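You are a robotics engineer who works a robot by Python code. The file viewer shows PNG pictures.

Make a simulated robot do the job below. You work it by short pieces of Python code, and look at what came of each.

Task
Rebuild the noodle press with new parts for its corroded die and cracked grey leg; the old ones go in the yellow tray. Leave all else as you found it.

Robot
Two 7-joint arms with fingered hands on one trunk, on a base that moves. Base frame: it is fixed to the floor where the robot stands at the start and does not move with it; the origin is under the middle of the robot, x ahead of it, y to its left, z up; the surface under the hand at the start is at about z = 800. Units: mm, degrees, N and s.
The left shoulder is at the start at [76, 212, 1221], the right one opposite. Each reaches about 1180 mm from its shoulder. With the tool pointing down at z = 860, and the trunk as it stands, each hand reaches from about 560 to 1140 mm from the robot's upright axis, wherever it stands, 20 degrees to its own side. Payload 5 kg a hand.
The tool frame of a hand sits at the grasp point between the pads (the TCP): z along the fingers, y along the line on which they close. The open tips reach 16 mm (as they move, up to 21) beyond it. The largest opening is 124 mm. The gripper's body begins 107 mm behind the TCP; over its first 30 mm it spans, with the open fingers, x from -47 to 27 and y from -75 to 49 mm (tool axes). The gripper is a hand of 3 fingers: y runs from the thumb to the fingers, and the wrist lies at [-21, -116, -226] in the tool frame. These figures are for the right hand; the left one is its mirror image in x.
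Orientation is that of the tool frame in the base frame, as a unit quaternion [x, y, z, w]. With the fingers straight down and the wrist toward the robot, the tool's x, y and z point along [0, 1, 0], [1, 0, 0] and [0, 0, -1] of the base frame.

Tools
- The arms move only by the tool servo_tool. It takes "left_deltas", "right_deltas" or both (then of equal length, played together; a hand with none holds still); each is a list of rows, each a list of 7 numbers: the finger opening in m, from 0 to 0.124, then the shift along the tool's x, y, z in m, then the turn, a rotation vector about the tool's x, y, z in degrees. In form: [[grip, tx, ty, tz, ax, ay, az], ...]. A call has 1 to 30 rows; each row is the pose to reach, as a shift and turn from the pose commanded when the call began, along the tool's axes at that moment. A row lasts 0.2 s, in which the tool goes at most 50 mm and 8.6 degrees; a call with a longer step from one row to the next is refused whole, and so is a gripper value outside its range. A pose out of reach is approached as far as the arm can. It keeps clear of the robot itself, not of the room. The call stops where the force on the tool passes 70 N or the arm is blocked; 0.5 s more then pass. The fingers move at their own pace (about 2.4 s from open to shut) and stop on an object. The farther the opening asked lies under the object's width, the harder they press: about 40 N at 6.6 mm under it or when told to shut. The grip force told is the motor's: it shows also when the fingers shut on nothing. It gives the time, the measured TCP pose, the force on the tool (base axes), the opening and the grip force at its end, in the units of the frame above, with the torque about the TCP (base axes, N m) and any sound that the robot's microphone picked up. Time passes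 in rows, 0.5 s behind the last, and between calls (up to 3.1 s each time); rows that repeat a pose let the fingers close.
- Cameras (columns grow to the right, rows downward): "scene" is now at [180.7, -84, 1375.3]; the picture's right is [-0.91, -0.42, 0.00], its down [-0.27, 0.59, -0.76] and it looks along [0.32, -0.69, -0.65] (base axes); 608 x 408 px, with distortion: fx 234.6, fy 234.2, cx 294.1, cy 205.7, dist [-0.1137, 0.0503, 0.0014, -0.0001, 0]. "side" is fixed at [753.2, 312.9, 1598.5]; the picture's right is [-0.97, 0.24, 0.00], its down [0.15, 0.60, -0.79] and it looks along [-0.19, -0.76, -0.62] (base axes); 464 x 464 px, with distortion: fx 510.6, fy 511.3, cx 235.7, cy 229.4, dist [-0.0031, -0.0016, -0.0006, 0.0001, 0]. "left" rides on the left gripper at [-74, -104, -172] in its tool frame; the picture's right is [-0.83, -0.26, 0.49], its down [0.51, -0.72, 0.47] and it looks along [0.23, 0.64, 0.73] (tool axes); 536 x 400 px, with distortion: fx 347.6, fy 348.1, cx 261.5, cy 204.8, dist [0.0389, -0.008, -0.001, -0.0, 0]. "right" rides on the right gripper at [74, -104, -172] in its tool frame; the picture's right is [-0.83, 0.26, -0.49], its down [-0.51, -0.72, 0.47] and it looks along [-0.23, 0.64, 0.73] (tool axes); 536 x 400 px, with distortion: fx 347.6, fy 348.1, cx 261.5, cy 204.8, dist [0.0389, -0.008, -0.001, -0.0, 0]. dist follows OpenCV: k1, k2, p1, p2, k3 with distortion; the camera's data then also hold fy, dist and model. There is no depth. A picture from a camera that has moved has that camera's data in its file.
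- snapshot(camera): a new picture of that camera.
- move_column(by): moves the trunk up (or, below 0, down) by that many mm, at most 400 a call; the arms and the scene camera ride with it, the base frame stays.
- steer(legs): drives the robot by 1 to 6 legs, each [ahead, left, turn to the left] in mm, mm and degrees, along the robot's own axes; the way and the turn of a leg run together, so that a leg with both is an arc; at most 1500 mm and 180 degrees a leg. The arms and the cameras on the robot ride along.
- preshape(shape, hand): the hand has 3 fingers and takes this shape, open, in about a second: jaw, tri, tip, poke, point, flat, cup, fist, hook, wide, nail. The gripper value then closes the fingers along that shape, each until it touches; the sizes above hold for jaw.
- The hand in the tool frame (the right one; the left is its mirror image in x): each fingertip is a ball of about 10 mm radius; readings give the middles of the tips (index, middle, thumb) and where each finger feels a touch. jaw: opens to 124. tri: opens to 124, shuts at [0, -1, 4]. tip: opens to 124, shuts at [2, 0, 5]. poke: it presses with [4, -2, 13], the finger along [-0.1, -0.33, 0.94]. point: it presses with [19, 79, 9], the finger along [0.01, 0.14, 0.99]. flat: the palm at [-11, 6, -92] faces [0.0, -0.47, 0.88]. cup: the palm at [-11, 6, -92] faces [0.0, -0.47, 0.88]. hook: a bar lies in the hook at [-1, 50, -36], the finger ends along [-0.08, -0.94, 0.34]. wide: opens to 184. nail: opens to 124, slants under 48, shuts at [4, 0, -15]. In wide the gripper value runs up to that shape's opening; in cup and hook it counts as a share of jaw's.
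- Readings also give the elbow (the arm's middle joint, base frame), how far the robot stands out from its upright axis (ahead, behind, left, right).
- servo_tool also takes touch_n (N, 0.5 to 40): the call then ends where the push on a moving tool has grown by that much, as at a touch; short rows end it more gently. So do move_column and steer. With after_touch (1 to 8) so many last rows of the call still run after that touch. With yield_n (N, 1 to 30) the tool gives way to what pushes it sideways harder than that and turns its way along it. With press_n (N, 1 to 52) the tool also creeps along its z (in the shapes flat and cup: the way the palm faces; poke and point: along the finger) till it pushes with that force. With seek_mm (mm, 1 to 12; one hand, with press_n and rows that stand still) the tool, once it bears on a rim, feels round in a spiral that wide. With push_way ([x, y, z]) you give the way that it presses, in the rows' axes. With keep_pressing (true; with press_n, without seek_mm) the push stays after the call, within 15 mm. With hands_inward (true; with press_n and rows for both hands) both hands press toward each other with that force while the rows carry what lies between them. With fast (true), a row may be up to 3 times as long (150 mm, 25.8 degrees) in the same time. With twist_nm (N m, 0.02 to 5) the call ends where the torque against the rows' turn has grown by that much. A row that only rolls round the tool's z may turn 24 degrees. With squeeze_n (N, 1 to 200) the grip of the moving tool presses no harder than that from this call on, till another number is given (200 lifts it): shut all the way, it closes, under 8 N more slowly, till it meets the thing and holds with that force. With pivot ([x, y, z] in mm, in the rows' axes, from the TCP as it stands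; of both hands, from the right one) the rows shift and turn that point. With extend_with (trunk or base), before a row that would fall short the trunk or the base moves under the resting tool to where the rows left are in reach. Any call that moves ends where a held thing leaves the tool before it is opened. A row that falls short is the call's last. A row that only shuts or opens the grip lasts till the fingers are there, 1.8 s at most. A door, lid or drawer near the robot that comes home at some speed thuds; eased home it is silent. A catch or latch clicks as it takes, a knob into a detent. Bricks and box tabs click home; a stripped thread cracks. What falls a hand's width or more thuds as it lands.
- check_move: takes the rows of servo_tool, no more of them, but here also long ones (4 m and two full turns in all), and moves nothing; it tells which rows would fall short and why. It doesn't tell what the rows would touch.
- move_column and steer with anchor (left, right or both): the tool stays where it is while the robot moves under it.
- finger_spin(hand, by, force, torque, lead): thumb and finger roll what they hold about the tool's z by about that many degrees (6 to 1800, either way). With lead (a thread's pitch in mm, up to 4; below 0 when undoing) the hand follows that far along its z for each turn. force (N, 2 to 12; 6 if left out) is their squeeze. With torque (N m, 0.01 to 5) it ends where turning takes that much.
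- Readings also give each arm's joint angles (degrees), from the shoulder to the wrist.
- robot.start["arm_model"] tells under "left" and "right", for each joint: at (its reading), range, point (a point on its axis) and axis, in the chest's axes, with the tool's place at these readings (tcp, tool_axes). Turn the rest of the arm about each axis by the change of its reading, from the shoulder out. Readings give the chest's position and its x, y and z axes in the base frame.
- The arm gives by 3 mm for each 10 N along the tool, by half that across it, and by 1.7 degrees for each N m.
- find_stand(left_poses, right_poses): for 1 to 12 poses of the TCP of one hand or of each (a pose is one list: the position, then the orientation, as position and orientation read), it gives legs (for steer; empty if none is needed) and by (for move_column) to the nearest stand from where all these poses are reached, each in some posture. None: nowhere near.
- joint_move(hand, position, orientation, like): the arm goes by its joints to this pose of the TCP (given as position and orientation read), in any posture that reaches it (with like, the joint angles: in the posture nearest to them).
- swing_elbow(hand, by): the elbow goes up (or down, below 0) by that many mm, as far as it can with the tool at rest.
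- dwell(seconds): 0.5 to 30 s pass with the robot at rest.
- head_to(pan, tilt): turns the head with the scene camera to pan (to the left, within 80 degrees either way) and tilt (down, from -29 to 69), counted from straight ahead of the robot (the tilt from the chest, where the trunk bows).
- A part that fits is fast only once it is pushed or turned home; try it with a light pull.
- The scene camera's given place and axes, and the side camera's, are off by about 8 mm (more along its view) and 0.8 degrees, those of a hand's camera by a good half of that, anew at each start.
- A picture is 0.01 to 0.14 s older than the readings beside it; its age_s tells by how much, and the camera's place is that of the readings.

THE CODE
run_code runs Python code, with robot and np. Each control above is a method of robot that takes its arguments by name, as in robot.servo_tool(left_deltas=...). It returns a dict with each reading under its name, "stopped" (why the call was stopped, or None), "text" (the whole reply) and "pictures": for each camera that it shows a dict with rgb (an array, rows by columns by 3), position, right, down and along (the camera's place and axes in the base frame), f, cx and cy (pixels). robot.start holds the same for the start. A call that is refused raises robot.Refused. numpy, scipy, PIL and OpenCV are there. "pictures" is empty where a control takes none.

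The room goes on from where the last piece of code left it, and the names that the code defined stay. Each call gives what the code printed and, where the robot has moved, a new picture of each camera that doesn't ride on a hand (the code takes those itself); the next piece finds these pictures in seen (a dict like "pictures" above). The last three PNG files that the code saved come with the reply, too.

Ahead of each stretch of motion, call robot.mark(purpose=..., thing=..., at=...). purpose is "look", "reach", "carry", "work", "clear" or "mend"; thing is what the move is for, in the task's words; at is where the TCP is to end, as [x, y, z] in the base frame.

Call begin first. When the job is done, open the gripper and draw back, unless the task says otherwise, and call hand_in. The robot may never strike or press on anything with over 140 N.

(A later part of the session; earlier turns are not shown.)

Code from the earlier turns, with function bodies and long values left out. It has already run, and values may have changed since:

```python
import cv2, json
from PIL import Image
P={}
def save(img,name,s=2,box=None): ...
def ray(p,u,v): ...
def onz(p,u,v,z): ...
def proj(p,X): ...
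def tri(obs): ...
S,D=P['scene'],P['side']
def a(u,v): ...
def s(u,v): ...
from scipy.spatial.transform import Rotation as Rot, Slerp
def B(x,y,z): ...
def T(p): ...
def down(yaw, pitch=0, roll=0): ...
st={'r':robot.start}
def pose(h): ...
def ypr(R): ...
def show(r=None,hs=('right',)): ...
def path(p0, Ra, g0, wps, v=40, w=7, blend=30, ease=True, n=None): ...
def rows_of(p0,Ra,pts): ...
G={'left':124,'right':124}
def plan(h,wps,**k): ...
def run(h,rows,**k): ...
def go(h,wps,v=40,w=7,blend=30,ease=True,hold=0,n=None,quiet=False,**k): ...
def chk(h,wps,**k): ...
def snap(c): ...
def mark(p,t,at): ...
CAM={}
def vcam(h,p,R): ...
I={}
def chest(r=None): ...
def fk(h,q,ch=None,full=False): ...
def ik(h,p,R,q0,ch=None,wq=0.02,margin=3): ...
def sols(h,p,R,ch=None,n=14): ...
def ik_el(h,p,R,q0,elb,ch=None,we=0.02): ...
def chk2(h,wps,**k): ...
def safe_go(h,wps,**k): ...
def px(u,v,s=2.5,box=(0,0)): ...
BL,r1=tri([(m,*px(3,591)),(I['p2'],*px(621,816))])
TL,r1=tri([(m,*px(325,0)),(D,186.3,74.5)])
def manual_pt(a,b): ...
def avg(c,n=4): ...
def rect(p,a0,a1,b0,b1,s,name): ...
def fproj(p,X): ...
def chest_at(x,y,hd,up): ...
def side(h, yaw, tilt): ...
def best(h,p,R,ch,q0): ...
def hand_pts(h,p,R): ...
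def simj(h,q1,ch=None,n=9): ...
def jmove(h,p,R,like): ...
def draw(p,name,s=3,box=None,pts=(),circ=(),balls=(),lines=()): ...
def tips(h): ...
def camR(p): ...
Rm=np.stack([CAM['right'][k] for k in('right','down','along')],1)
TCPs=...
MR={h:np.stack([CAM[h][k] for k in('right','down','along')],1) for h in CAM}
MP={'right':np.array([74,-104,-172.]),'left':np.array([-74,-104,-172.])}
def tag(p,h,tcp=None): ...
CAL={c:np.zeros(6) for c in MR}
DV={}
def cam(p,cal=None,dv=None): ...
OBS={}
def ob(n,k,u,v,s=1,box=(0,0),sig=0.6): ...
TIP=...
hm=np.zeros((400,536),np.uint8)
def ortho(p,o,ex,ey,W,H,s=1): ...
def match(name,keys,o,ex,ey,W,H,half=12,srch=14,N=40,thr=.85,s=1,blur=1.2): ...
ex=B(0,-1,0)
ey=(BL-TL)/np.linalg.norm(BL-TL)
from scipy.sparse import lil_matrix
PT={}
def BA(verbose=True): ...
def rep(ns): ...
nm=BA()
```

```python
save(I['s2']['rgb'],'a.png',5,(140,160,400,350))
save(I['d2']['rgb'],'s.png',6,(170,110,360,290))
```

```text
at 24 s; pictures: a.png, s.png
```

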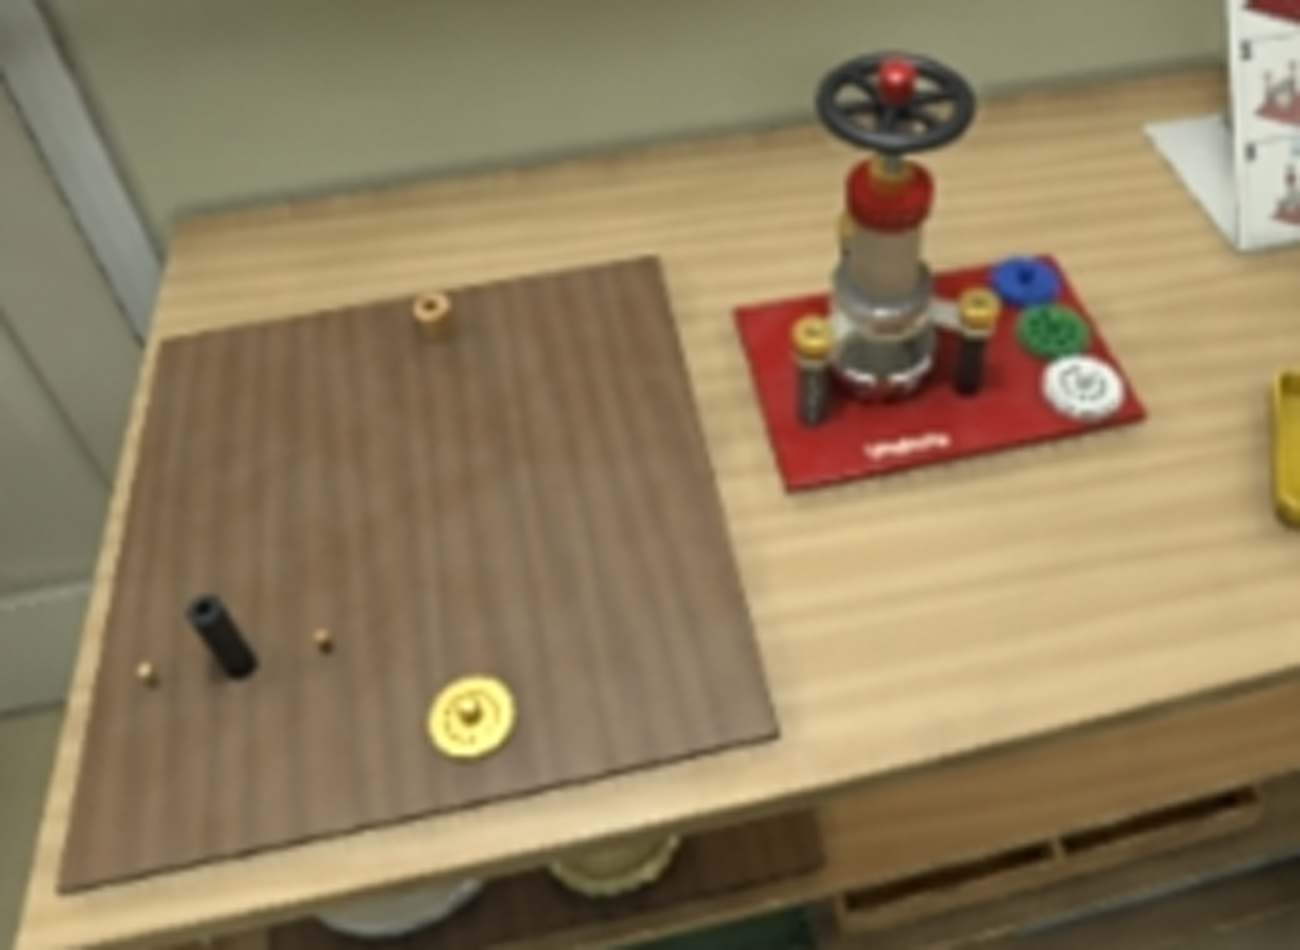

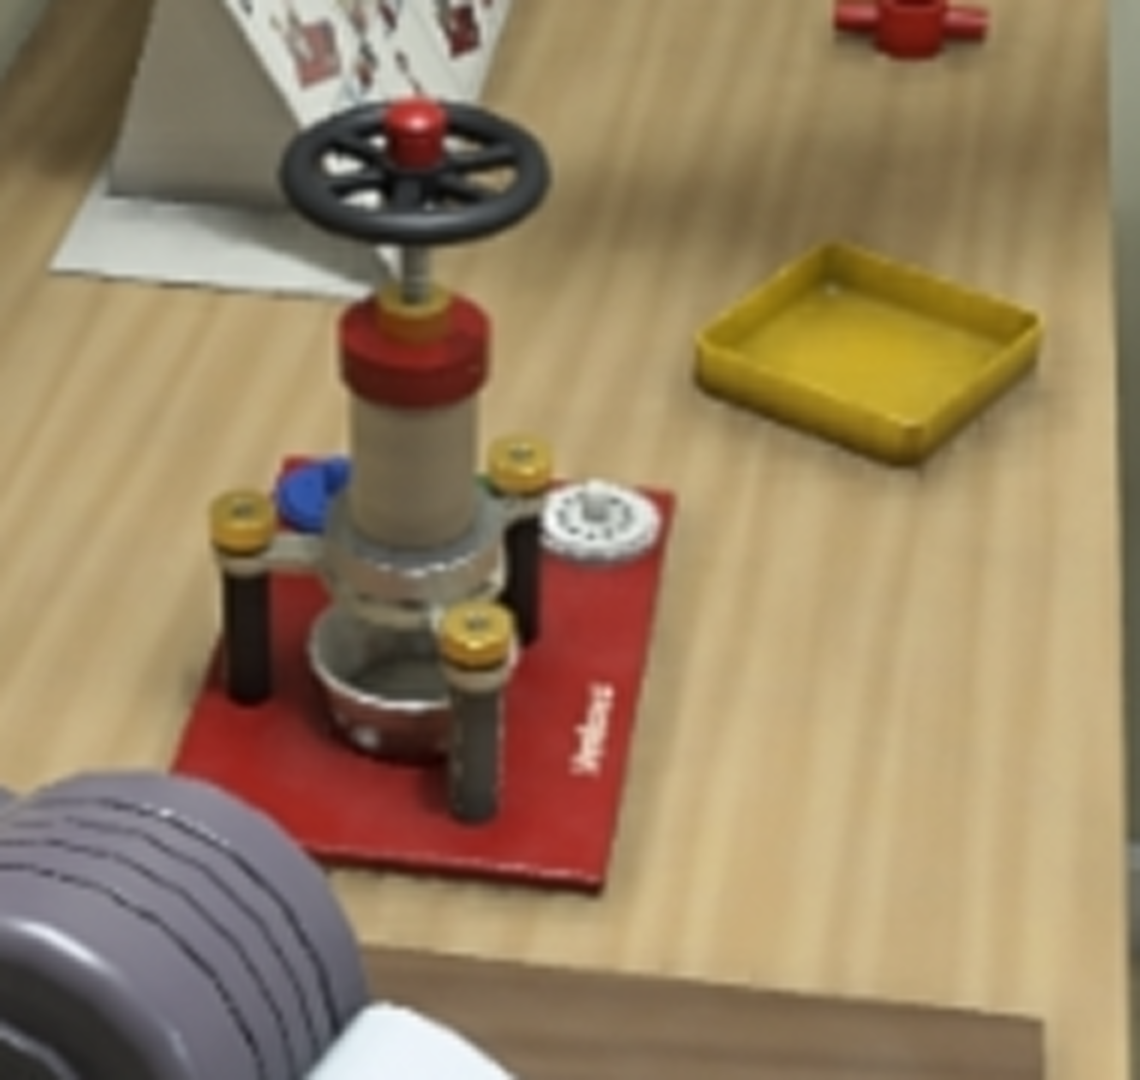

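```python
def obs(k,s,box,d,sig=.6):
    for n,(u,v) in d.items(): ob(n,k,u,v,s,box,sig)
obs('s2',5,(140,160),dict(tube=(431,305),matBR=(657,256),matBL=(160,340),matFR=(778,733),matFL=(58,888),baseBL=(733,308),baseFL=(786,486),baseBR=(1052,255),baseFR=(1146,411),stand=(1143,126),manBL=(1237,249),rodL=(812,330),rodR=(979,300),knob=(897,68),newleg=(204,605),newdie=(470,707),peg1=(144,669),peg2=(322,635)),.5)
obs('d2',6,(170,110),dict(matFR=(1043,1021),baseFL=(603,883),baseFR=(676,493),baseBR=(283,459),stand=(50,268),rodL=(477,623),rodR=(521,453),rodB=(242,510),knob=(415,112)),.5)
obs('d2',3,(0,180),dict(matBL=(260,714),newdie=(959,453)),.6)
obs('s0',5,(90,190),dict(tube=(469,193),matBR=(692,70),matBL=(107,367),matFR=(1089,438),matFL=(330,1050),baseBL=(807,92),baseFL=(960,224),newleg=(391,595),newdie=(764,563),peg1=(316,723),peg2=(536,576)),.5)
obs('s0',6,(230,70),dict(baseFR=(646,776),baseBR=(452,657),stand=(467,515),manBL=(632,598),rodL=(284,781),rodB=(254,656),rodR=(449,693)),.6)
ob('rodL','p1',612,639,2.5);ob('rodB','p3',37,246,2);ob('knob','p2',226,158,5,(0,50),1.0);ob('baseFR','p2',595,1710,5,(0,50));ob('baseFR','p3',148,665,2)
ob('manTR','s0',843,120,6,(230,70));ob('manTR','d2',265,77,4,(150,10))
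nm=BA();rep([n for n in nm if n[:2] not in('ma','mb','ba') or not n[-1].isdigit()])
C=np.mean([PT[n] for n in('rodL','rodR','rodB')],0);print('centre',T(C),[np.linalg.norm(PT[n]-C) for n in('rodL','rodR','rodB')])
```

```text
left [ 2.55 -1.93 -0.26  0.07  0.12 -0.16] +- [1.65 2.27 2.27 0.31 0.33 0.33]
right [ 5.27 -7.37 -2.97  0.66 -0.14  0.3 ] +- [0.79 1.28 1.33 0.17 0.13 0.11]
scene [-3.72 -4.7   8.76  0.27 -0.36  0.71] +- [2.71 2.93 2.38 0.21 0.19 0.17]
side [ 2.92  2.6  -5.05  0.23  0.12  0.02] +- [4.33 3.94 4.15 0.21 0.23 0.25]
rms 0.33672426725040333
tube [846.43 -75.94 837.42] {'p0': 0.3, 'p1': 0.5, 's2': 0.2, 's0': 0.1}
matBR [ 895.88 -264.15  806.64] {'p0': 0.3, 'p1': 0.2, 's2': 0.3, 's0': 0.0}
matBL [894.91 153.84 804.  ] {'p0': 0.2, 'p1': 0.8, 's2': 0.3, 'd2': 0.2, 's0': 0.1}
baseBL [ 815.69 -314.8   808.11] {'p0': 0.3, 'p1': 0.1, 's2': 0.2, 's0': 0.7}
baseFL [ 631.04 -314.01  808.9 ] {'p0': 0.2, 'p1': 0.4, 's2': 0.5, 'd2': 0.4, 's0': 0.4}
baseBR [ 816.36 -592.46  807.02] {'p1': 0.1, 'p2': 0.2, 'p3': 0.2, 's2': 0.5, 'd2': 0.2, 's0': 0.4}
stand [ 975.21 -759.46  799.91] {'p1': 0.6, 'p2': 0.3, 'p3': 0.3, 'p4': 0.2, 's2': 0.4, 'd2': 0.1, 's0': 0.4}
rodR [ 689.25 -468.97  903.02] {'p2': 0.5, 'p3': 0.4, 's2': 0.0, 'd2': 0.2, 's0': 0.2}
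manBL [ 785.59 -759.73  801.06] {'p2': 0.3, 'p3': 0.3, 'p4': 0.1, 'm1': 0.5, 's2': 0.4, 's0': 0.7}
manBR [  785.35 -1180.22   801.06] {'p2': 0.1, 'p3': 0.1}
greenknob [ 726.07 -552.99  827.94] {'p1': 0.3, 'p2': 0.9, 'p3': 0.5}
matFR [ 460.86 -268.01  805.24] {'s2': 0.3, 'd2': 0.1, 's0': 0.4}
matFL [456.92 147.73 807.39] {'s2': 0.0, 's0': 0.0}
baseFR [ 632.71 -592.24  809.85] {'s2': 0.2, 'd2': 0.7, 's0': 0.5, 'p2': 0.5, 'p3': 0.2}
rodL [ 688.78 -346.86  904.04] {'s2': 0.0, 'd2': 0.0, 's0': 0.3, 'p1': 0.1}
knob [ 723.9  -408.19 1085.85] {'s2': 0.2, 'd2': 0.1, 'p2': 0.3}
newleg [577.31  56.   876.43] {'s2': 0.4, 's0': 0.3}
newdie [508.23 -90.11 825.46] {'s2': 0.2, 'd2': 0.6, 's0': 0.4}
peg1 [575.96 111.29 824.78] {'s2': 0.1, 's0': 0.1}
peg2 [579.44   1.66 820.3 ] {'s2': 0.1, 's0': 0.1}
rodB [ 794.05 -408.13  903.09] {'d2': 0.1, 's0': 0.2, 'p3': 0.1}
manTR [  933.19 -1178.75  1061.38] {'s0': 0.2, 'd2': 0.1}
centre [ 724.03 -407.98  903.38] [np.float64(70.56286804171474), np.float64(70.20052052186428), np.float64(70.02217824421872)]
at 24 s; pictures: none, as the robot has not moved
```

```python
def Cz(z): return np.array([C[0],C[1],z])
model=[(Cz(1054),55),(Cz(1083),11),(Cz(1063),11),(Cz(992),31),(Cz(972),31),(Cz(1003),15),(Cz(905),27),(Cz(905),38),(Cz(890),38)]
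nutc=[(np.r_[PT[n][:2],z],r) for n in('rodL','rodR','rodB') for z,r in((902,13),(892,13),(882,11),(808,10))]
draw(cam('p2'),'r.png',4,(0,50,130,340),circ=model+nutc)
draw(cam('d2'),'s.png',8,(195,120,290,260),circ=model+nutc)
```

```text
at 24 s; pictures: r.png, s.png
```

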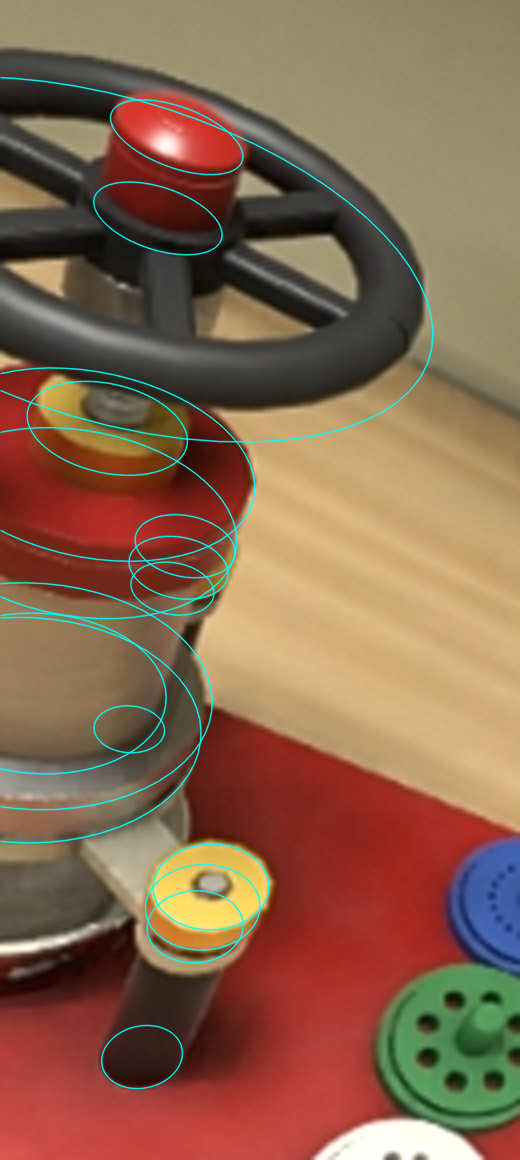

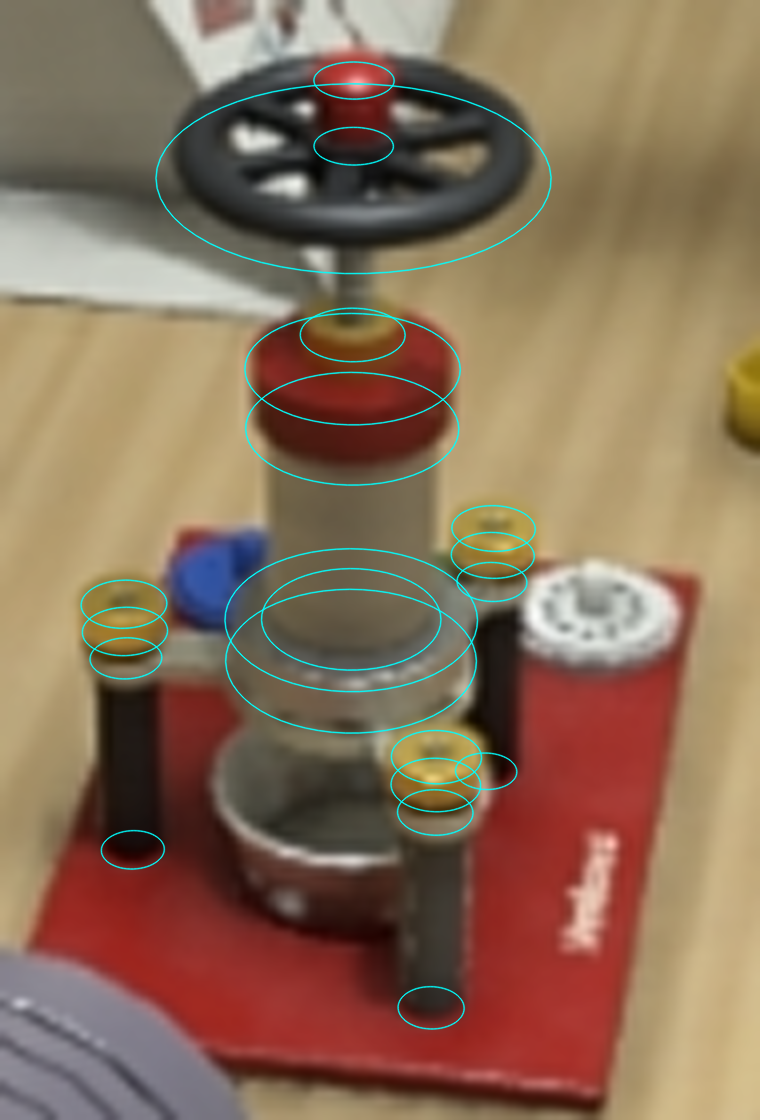

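```python
np.set_printoptions(precision=1,suppress=True)
CMD={h:[*pose(h),1] for h in('left','right')}
def resync(h): CMD[h]=[*pose(h),1]
def fuse(h):
    p,R=pose(h);c=CMD[h];c[2]=min(c[2]+1,6);c[0]=c[0]+(p-c[0])/c[2]
    c[1]=Rot.from_rotvec(Rot.from_matrix(p_R(R,c[1])).as_rotvec()/c[2]).as_matrix()@c[1]
def p_R(a,b): return a@b.T
def fullw(h,wps):
    full=[];R=CMD[h][1];g=G[h]
    for x in wps:
        R=x[1] if len(x)>1 and x[1] is not None else R
        g=x[2] if len(x)>2 and x[2] is not None else g
        full.append((np.array(x[0],float),R,g))
    return full
def mv(left=None,right=None,v=40,w=7,blend=30,ease=True,hold=0,n=None,check=True,dry=False,quiet=False,free=True,**k):
    W={h:fullw(h,x) for h,x in(('left',left),('right',right)) if x}
    N=n or max(len(path(*CMD[h][:2],G[h],W[h],v=v,w=w,blend=blend,ease=ease)) for h in W)
    rows={}
    for h in W:
        rr=rows_of(*CMD[h][:2],path(*CMD[h][:2],G[h],W[h],v=v,w=w,blend=blend,ease=ease,n=N)); rr+=[rr[-1]]*hold
        rows[h+'_deltas']=[[float(x) for x in q] for q in rr]
    if check or dry:
        t=robot.check_move(**rows)['text']
        if dry: print(N,t.split('fingertips')[0]); return
        if 'fall short' in t or 'every row is in reach' not in t: raise RuntimeError(t)
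    r=robot.servo_tool(**rows,**k);st['r']=r
    for h in W:
        G[h]=W[h][-1][2]
        odd=r['stopped'] or 'out of reach' in r['text'] or any(a in k for a in('press_n','yield_n'))
        if odd: resync(h)
        else:
            CMD[h][0],CMD[h][1]=W[h][-1][0],W[h][-1][1]
            if free: fuse(h)
    if not quiet: show(r,tuple(W))
    return r
def pic(c,name,n=3):
    p=avg(c,n)
    if c in('left','right'): tag(p,c,pose(c)[0])
    else: p['h']=c;p['R']=camR(p);p['t']=p['position'].copy()
    I[name]=p;return cam(name)
def vc(h,p,R): return cam(dict(P[h],h=h,R=R,t=p))
RS=side('left',-75,20)
ah=B(np.cos(np.radians(-75)),np.sin(np.radians(-75)),0)
GB=Cz(945)-3.0*ah
preB=GB-140*RS[:,2]
print(T(preB))
for pt,yw,pi in [((670,-590,990),5,10),((680,-570,980),10,10)]:
    q=vc('right',B(*pt),down(yw,pi));print(T(q['position']),fproj(q,np.array([Cz(890),Cz(990),PT['rodL'],PT['rodR'],PT['rodB']])).ravel())
q=vc('left',preB,RS);print(T(q['position']),fproj(q,np.array([Cz(890),Cz(990),PT['rodL'],PT['rodR'],PT['rodB']])).ravel())
mid=B(700,-130,1010)
mark('reach','noodle press barrel',preB)
mv(left=[(mid,side('left',-75,35),100)],right=[(B(675,-585,990),down(5,10))])
save(pic('left','l1')['rgb'],'l.png',2.5);save(pic('right','p5')['rgb'],'r.png',2.5)
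```

```text
[ 689.2 -278.   992.9]
[ 523.6 -523.2 1143. ] [ 43.9 161.1  66.5  59.  -75.9 120.5  88.7 219.6  99.5 115.9]
[ 528.3 -516.3 1133. ] [ 77.1 168.1 108.4  68.8 -31.6 123.5 116.4 228.7 133.1 126.1]
[ 551.3 -172.7 1118.9] [297.5 349.8 376.2 297.5 258.6 363.3 359.7 397.  296.6 284.5]
left T [ 699.3 -132.7 1009.8] ypr [ 14.9  -0.1 -54.7] F_T [ 0.3 -0.3 -0.1] tq [-0.03, -0.01, 0.03] gap 99.4 gf 0.1 q [28.7, 18.5, -4.5, 117.0, 33.2, -63.5, 58.1] elbT [181.3 164.1 895.6]
right T [ 675.3 -585.9  990. ] ypr [ 4.9 10.   0. ] F_T [ 0.3 -0.7  0.3] tq [0.0, 0.02, 0.01] gap 123.8 gf 0.0 q [81.8, 64.7, -75.4, 106.4, 48.4, -45.4, 41.3] elbT [ 135.8 -830.8 1239.1]
time_s: 27.2 | left joints allow a turn about the tool's z of: [220.0, -110.0] | right joints allow a turn about the tool's z of: [140.0, -190.0]
at 27 s; pictures: scene, side, l.png, r.png
```

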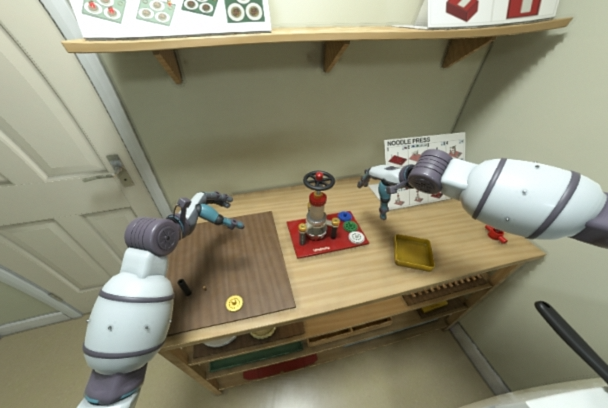

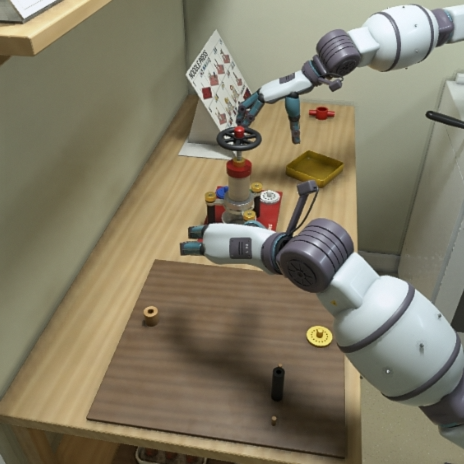

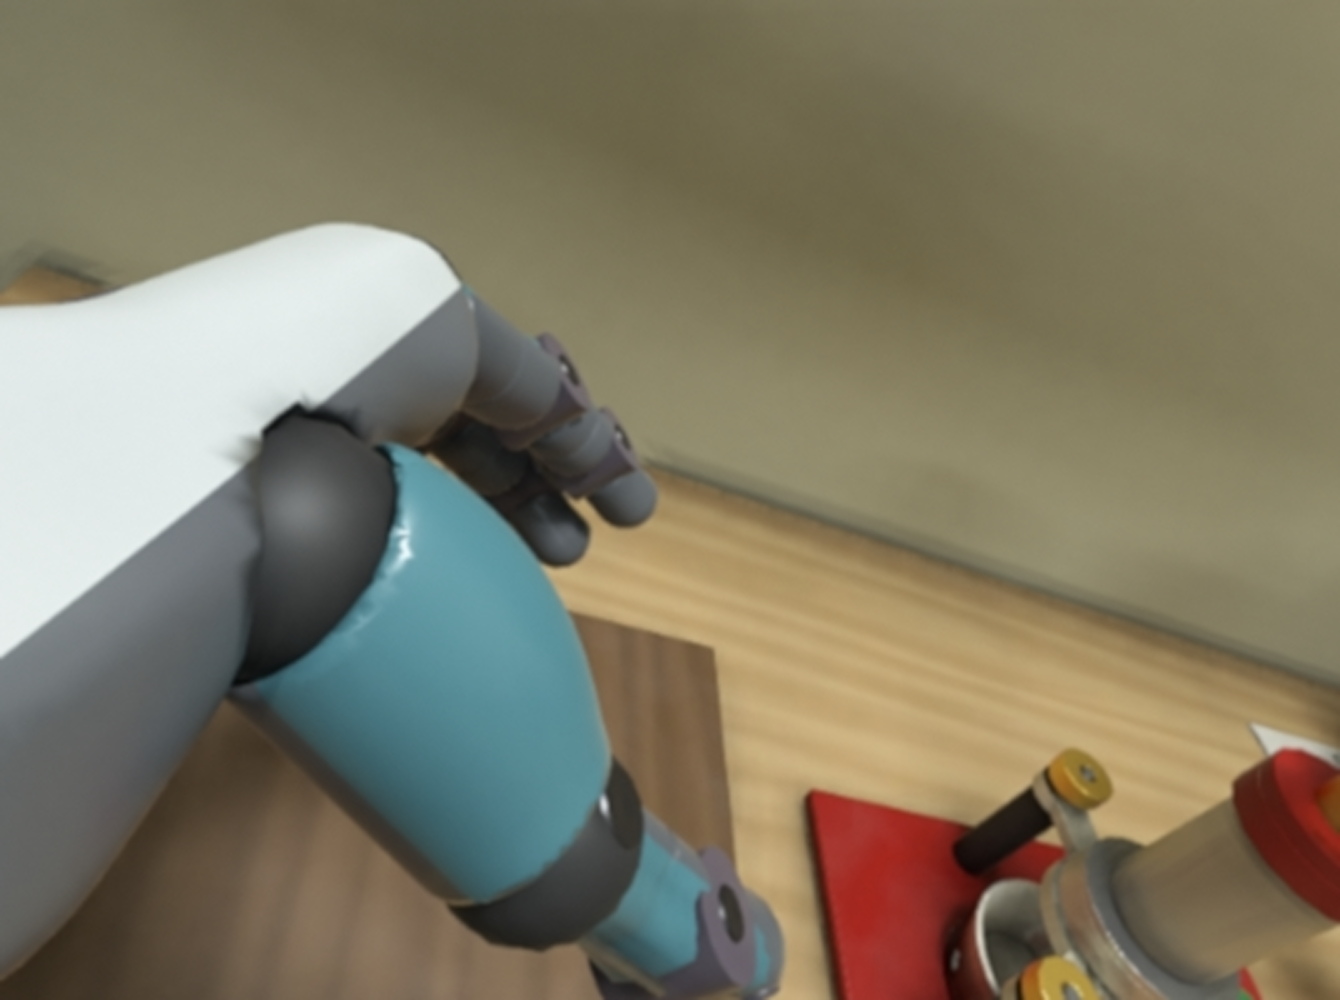

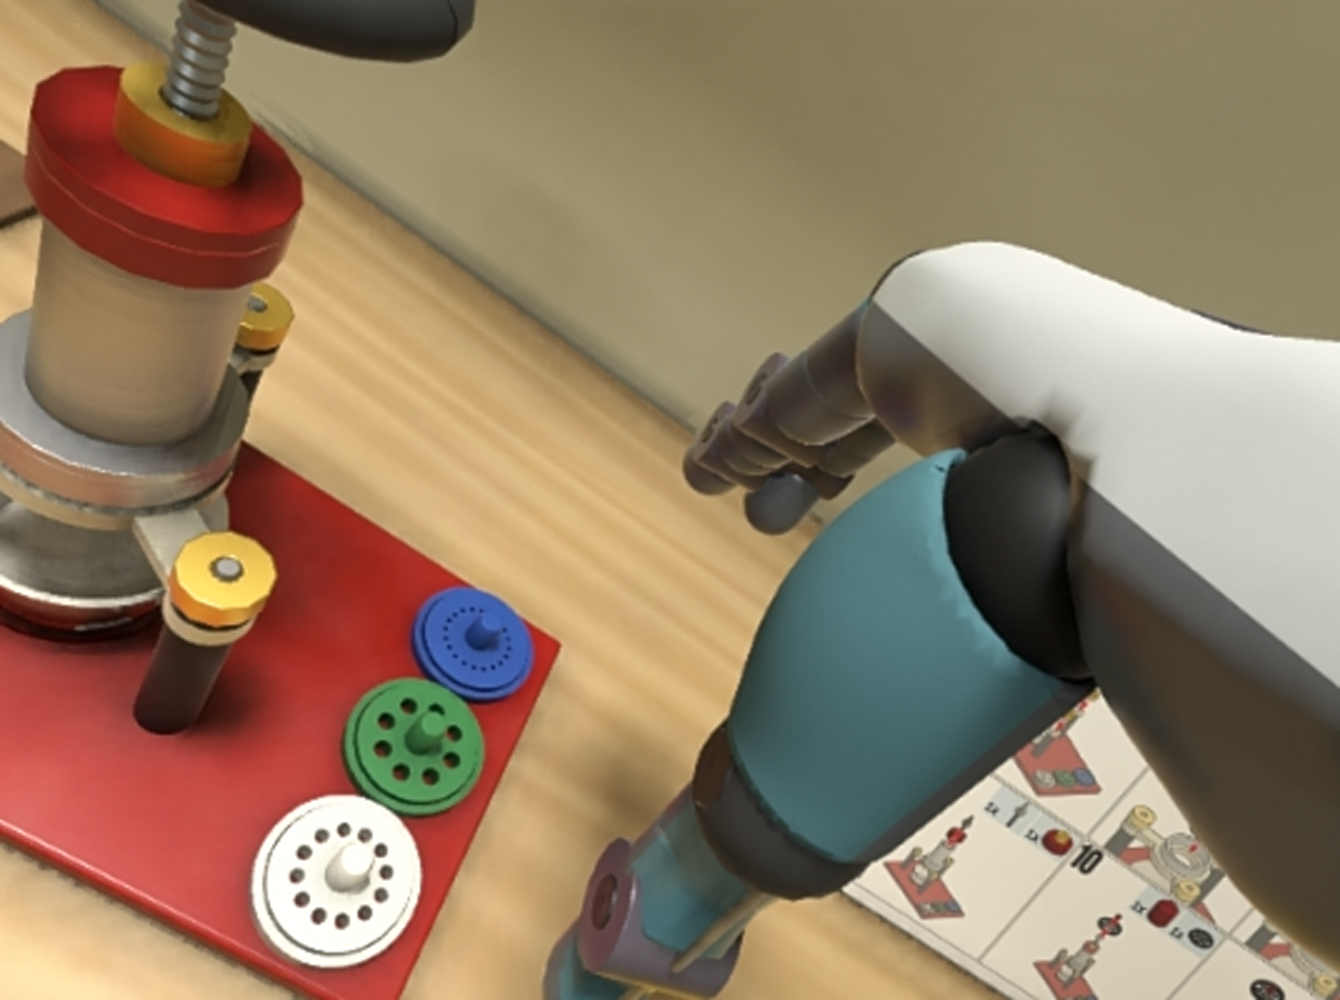

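```python
mark('reach','noodle press barrel',GB)
mv(left=[(preB,RS,90),(GB,RS,84)],v=32,blend=50)
save(pic('right','p6')['rgb'],'r.png',4,(0,0,200,300));save(pic('left','l2')['rgb'],'l.png',2)
print([T(x) for x in tips('left')])
```

```text
left T [ 725.8 -401.7  945. ] ypr [ 14.9  -0.1 -70.1] F_T [-0.4 -0.5  0. ] tq [-0.01, -0.01, 0.01] gap 85.6 gf 0.0 q [36.9, 8.7, -31.9, 96.7, 8.6, -35.1, 87.4] elbT [231.5  57.4 895.1]
time_s: 30.4 | left joints allow a turn about the tool's z of: [320.0, -150.0]
[array([ 777.9, -396. ,  950.4]), array([ 775.6, -387.7,  929.2]), array([ 676. , -419. ,  944.5])]
at 30 s; pictures: scene, side, r.png, l.png
```

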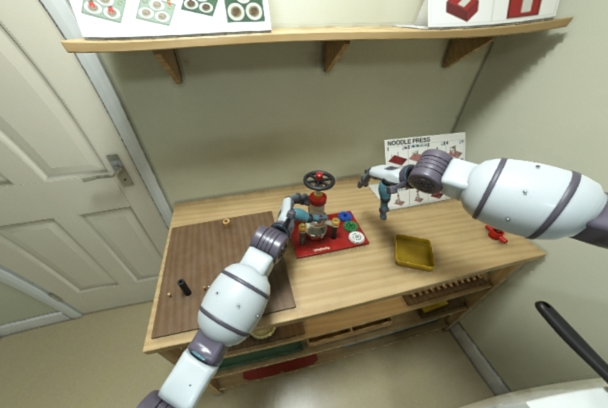

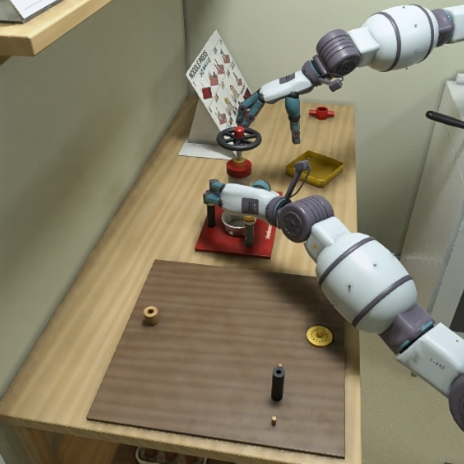

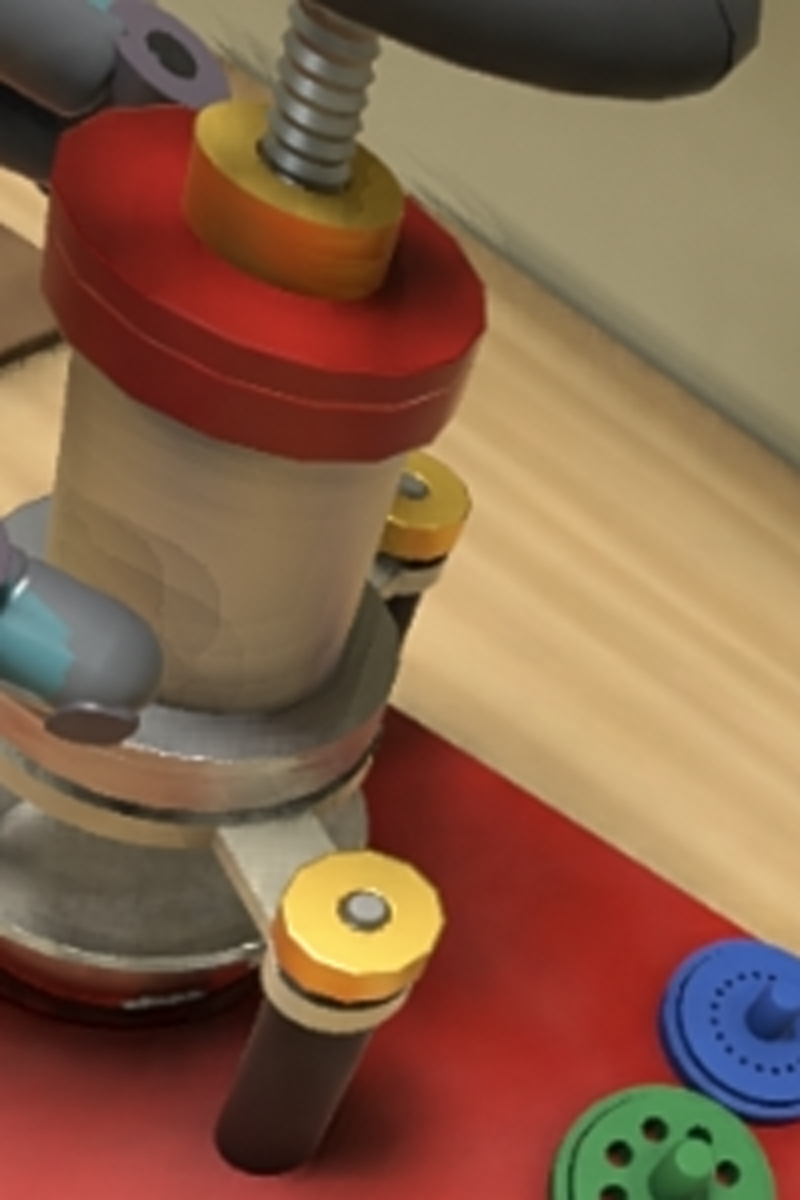

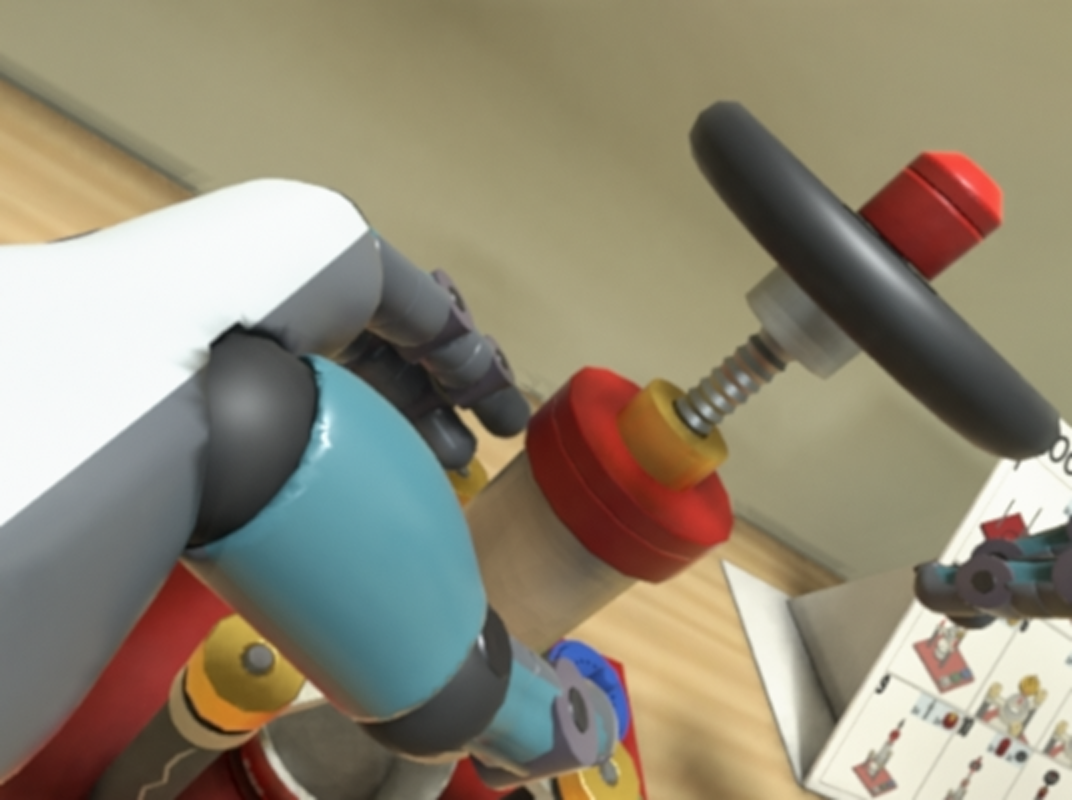

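```python
obs('l1',2.5,(0,0),dict(matBR=(712,648),baseBL=(810,791),rodB=(1087,773),stand=(1250,723)))
obs('l2',2,(0,0),dict(rodL=(259,657),stand=(722,560),rodR=(610,771),baseBR=(621,662)))
obs('p5',2.5,(0,0),dict(rodR=(228,568),rodB=(256,304),baseBR=(560,642),greenknob=(433,723)))
obs('d2',1,(0,0),{})
pic('side','d3');obs('d3',1,(0,0),dict(matBR=(155.5,260),tube=(150.5,311.5),newleg=(278.7,370),matFL=(346,456),matBL=(86.3,417.7),newdie=(319.3,330.7),knob=(238.8,128.3)),.7)
print(T(CMD['left'][0]),T(pose('left')[0]),T(I['l2']['t']),T(fk('left',st['r']['left_joint angles'])[0]))
nm=BA();rep(['matBR','baseBL','rodB','rodL','rodR','stand','baseBR','knob','newleg','newdie']);print(DV['l1'],DV['l2'])
C=np.mean([PT[n] for n in('rodL','rodR','rodB')],0);print('centre',T(C))
model=[(Cz(1062),50),(Cz(1066),11),(Cz(995),30),(Cz(978),30),(Cz(1005),14),(Cz(907),26),(Cz(907),37),(Cz(892),37)]
draw(cam('l2'),'l.png',3,(150,30,536,400),circ=model,balls=[(x,9) for x in tips('left')])
draw(cam('p6'),'r.png',4,(0,0,200,300),circ=model,balls=[(x,9) for x in tips('left')])
```

```text
[ 724.1 -404.   945. ] [ 725.8 -401.7  945. ] [ 725.6 -402.1  944.5] [ 725.3 -402.9  943.9]
left [ 3.  -2.4 -0.6 -0.  -0.  -0.3] +- [1.2 1.4 1.3 0.2 0.2 0.2]
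right [ 5.3 -7.5 -3.1  0.6 -0.1  0.3] +- [0.8 1.1 1.2 0.1 0.1 0.1]
scene [-3.2 -6.   8.2  0.3 -0.4  0.7] +- [2.6 2.8 2.1 0.2 0.2 0.2]
side [ 3.7  2.3 -4.   0.3  0.1  0.2] +- [3.9 3.5 3.6 0.2 0.2 0.2]
rms 0.3550679428524876
matBR [ 898.6 -264.4  805.5] {'p0': 0.4, 'p1': 0.3, 's2': 0.3, 's0': 0.2, 'l1': 0.5, 'd3': 0.7}
baseBL [ 814.9 -314.8  809.8] {'p0': 0.5, 'p1': 0.3, 's2': 0.2, 's0': 0.6, 'l1': 0.5}
rodB [ 793.8 -409.1  904.1] {'d2': 0.2, 's0': 0.4, 'p3': 0.3, 'l1': 0.1, 'p5': 0.3}
rodL [ 689.1 -347.1  905.2] {'s2': 0.1, 'd2': 0.1, 's0': 0.3, 'p1': 0.2, 'l2': 0.1}
rodR [ 689.1 -469.4  904.2] {'p2': 0.7, 'p3': 0.5, 's2': 0.1, 'd2': 0.1, 's0': 0.2, 'l2': 0.1, 'p5': 0.1}
stand [ 975.3 -759.8  800.8] {'p1': 0.6, 'p2': 0.3, 'p3': 0.3, 'p4': 0.2, 's2': 0.4, 'd2': 0.3, 's0': 0.4, 'l1': 0.1, 'l2': 0.3}
baseBR [ 816.5 -592.4  808.4] {'p1': 0.0, 'p2': 0.1, 'p3': 0.4, 's2': 0.6, 'd2': 0.1, 's0': 0.4, 'l2': 0.3, 'p5': 0.3}
knob [ 723.6 -408.6 1086.7] {'s2': 0.3, 'd2': 0.1, 'p2': 0.4, 'd3': 0.1}
newleg [576.9  55.1 879.6] {'s2': 0.2, 's0': 0.6, 'd3': 0.5}
newdie [509.1 -90.6 826.3] {'s2': 0.4, 'd2': 0.5, 's0': 0.5, 'd3': 0.6}
[ 0.2 -0.  -0.  -0.  -0.   0.1] [-0.2  0.2 -0.2 -0.   0.  -0. ]
centre [ 724.  -408.6  904.5]
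at 30 s; pictures: l.png, r.png
```

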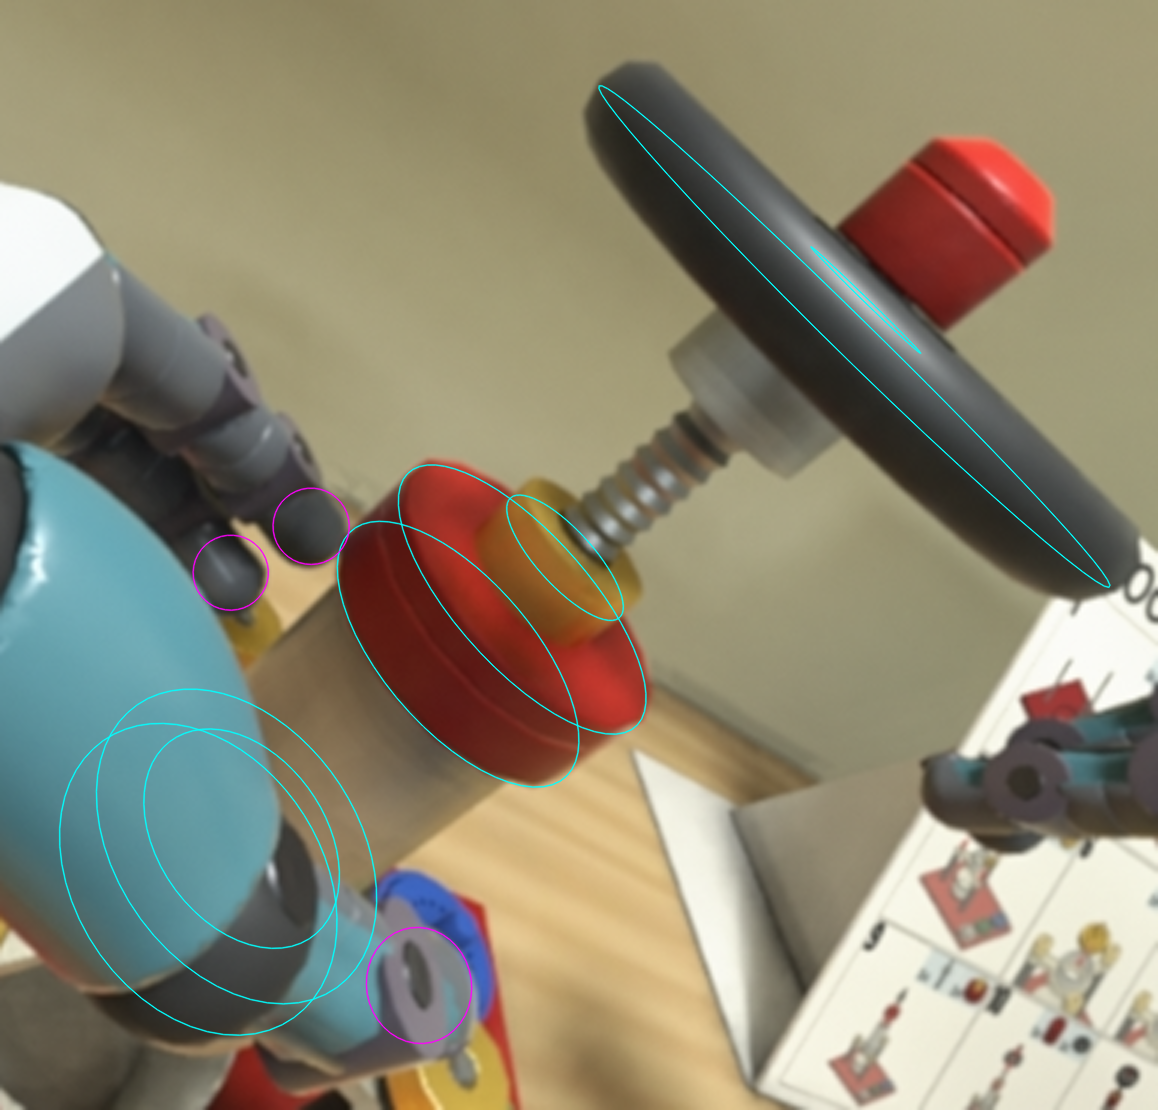

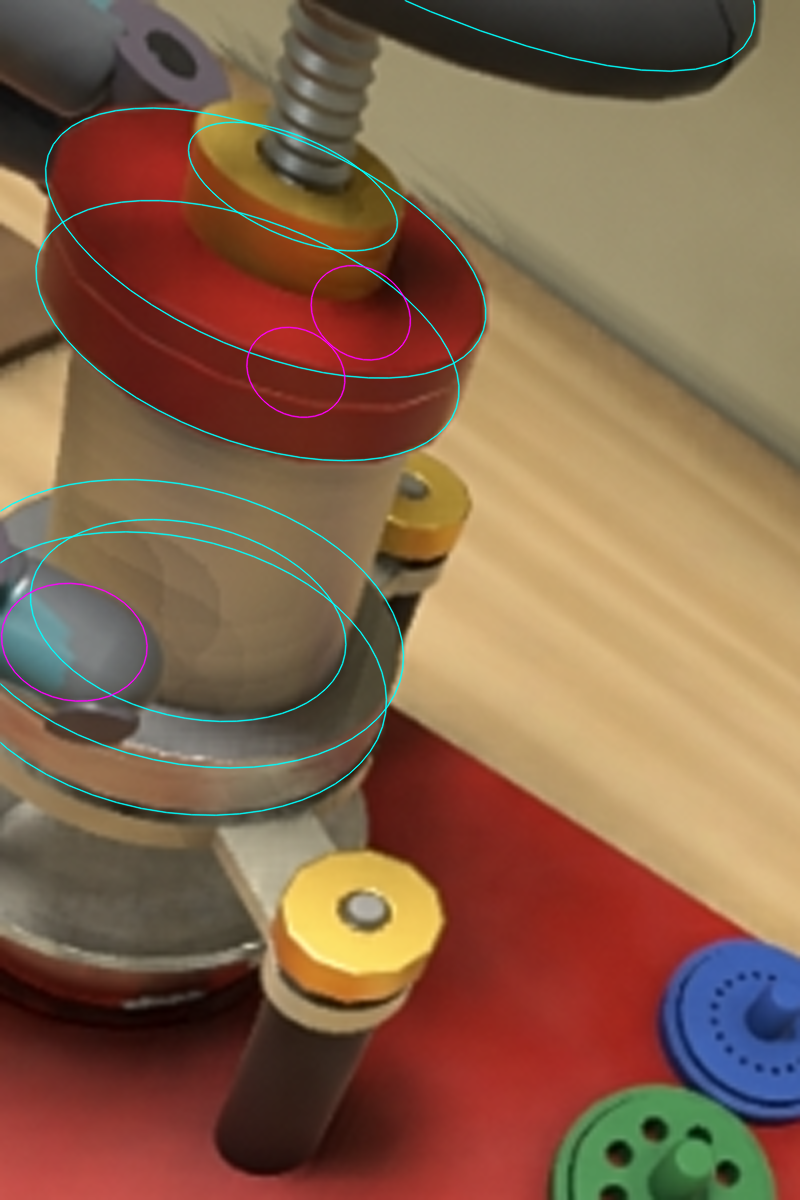

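```python
def est(h):
    p,R=pose(h); return p,R
def fuse(h,dist=1e3):
    p,R=est(h);c=CMD[h];c[2]=1 if dist>60 else min(c[2]+1,3);c[0]=c[0]+(p-c[0])/c[2]
    c[1]=Rot.from_rotvec(Rot.from_matrix(R@c[1].T).as_rotvec()/max(c[2],2)).as_matrix()@c[1]
def mv(left=None,right=None,v=40,w=7,blend=30,ease=True,hold=0,n=None,check=None,dry=False,quiet=False,free=True,shut=None,**k):
    W={h:fullw(h,x) for h,x in(('left',left),('right',right)) if x}
    N=n or max(len(path(*CMD[h][:2],G[h],W[h],v=v,w=w,blend=blend,ease=ease)) for h in W)
    rows={};dist={}
    for h in W:
        rr=rows_of(*CMD[h][:2],path(*CMD[h][:2],G[h],W[h],v=v,w=w,blend=blend,ease=ease,n=N))
        if shut is not None and (not isinstance(shut,dict) or h in shut): rr+=[[(shut[h] if isinstance(shut,dict) else shut)/1000]+rr[-1][1:]]
        elif shut is not None: rr+=[rr[-1]]
        rr+=[rr[-1]]*hold
        rows[h+'_deltas']=[[float(x) for x in q] for q in rr];dist[h]=max(np.linalg.norm(q[1:4])*1000+4*np.linalg.norm(q[4:]) for q in rr)
    if check is None: check=max(dist.values())>100
    if check or dry:
        t=robot.check_move(**rows)['text']
        if dry: print(N,t.split('fingertips')[0]); return
        if 'fall short' in t or 'every row is in reach' not in t: raise RuntimeError(t)
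    r=robot.servo_tool(**rows,**k);st['r']=r
    for h in W:
        G[h]=rows[h+'_deltas'][-1][0]*1000
        odd=r['stopped'] or 'out of reach' in r['text'] or any(a in k for a in('press_n','yield_n'))
        if odd: resync(h)
        else:
            CMD[h][0],CMD[h][1]=W[h][-1][0],W[h][-1][1]
            if free: fuse(h,dist[h])
    if not quiet: show(r,tuple(W))
    return r
def rel(h,dx=0,dy=0,dz=0): return CMD[h][0]+B(dx,dy,dz)
CMD['left'][0]=B(725.6,-402.3,944.5)
GB=Cz(945)-3.0*ah
mark('reach','noodle press barrel',GB)
mv(left=[(GB,RS,70)],n=1,shut=0,hold=2,squeeze_n=30)
print([T(x) for x in tips('left')])
```

```text
left T [ 721.9 -406.2  944.7] ypr [ 14.8  -0.1 -70. ] F_T [ 0.5 -0.6 -0.2] tq [-0.01, -0.05, -0.01] gap 40.8 gf 30.6 q [36.6, 8.1, -31.9, 96.9, 8.0, -35.2, 87.4] elbT [226.7  54.4 892.2]
time_s: 33.1 | left_mean force: [-0.55, -0.66, -0.14] | left_touch: [[-8.2, 24.7, 4.9], [16.8, 24.5, 5.6], [-0.4, -24.8, 2.7]] | right_mean force: [0.06, -0.03, 0.29] | left joints allow a turn about the tool's z of: [320.0, -150.0]
[array([ 753.7, -405.6,  950.2]), array([ 752.2, -396.3,  928.4]), array([ 692.9, -417.4,  943.7])]
at 33 s; pictures: scene, side
```

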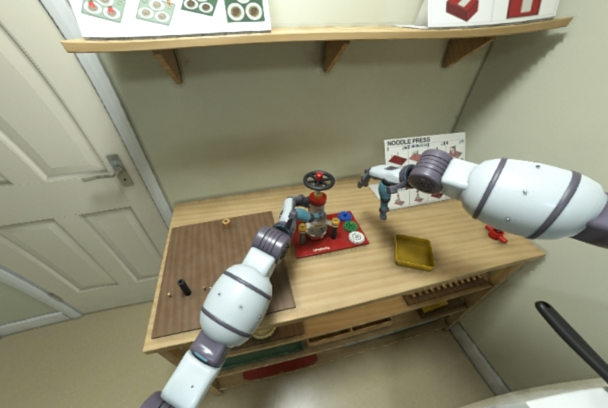

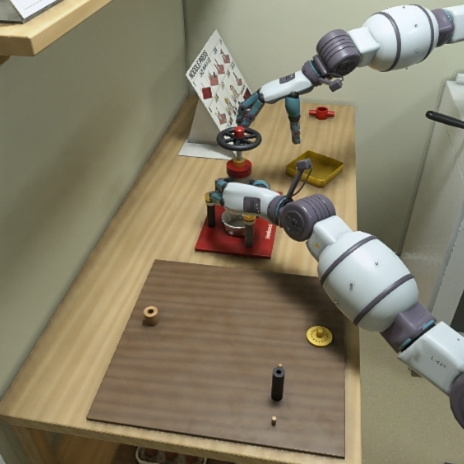

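```python
REC={'barrel':(CMD['left'][0].copy(),CMD['left'][1].copy(),pose('left'))}
pic('left','l3');pic('right','p7')
mark('work','noodle press barrel',rel('left',dz=10))
mv(left=[(rel('left',dz=10),)],n=6,ease=False,hold=2,touch_n=10,free=False)
save(pic('right','p8')['rgb'],'r.png',4,(0,0,200,300))
```

```text
STOPPED: stopped in row 5 (left hand): the force on the tool changed by as much as was asked; the commanded pose now lies on the row's line, as far along as the tool got
left T [ 722.7 -408.2  946.1] ypr [ 14.9  -0.2 -70. ] F_T [-1.8  0.8 -4.8] tq [-0.01, 0.06, -0.01] gap 40.0 gf 30.5 q [36.6, 7.9, -31.7, 96.9, 7.9, -35.6, 87.3] elbT [227.4  53.7 887.7]
time_s: 34.6 | left_touch: [[-7.7, 25.2, 5.1], [16.0, 24.7, 4.6], [0.9, -24.0, 3.2]] | left joints allow a turn about the tool's z of: [320.0, -150.0] | stopped in row 5 (left hand): the force on the tool changed by as much as was asked; the commanded pose now lies on the row's line, as far along as the tool got
at 35 s; pictures: scene, side, r.png
```

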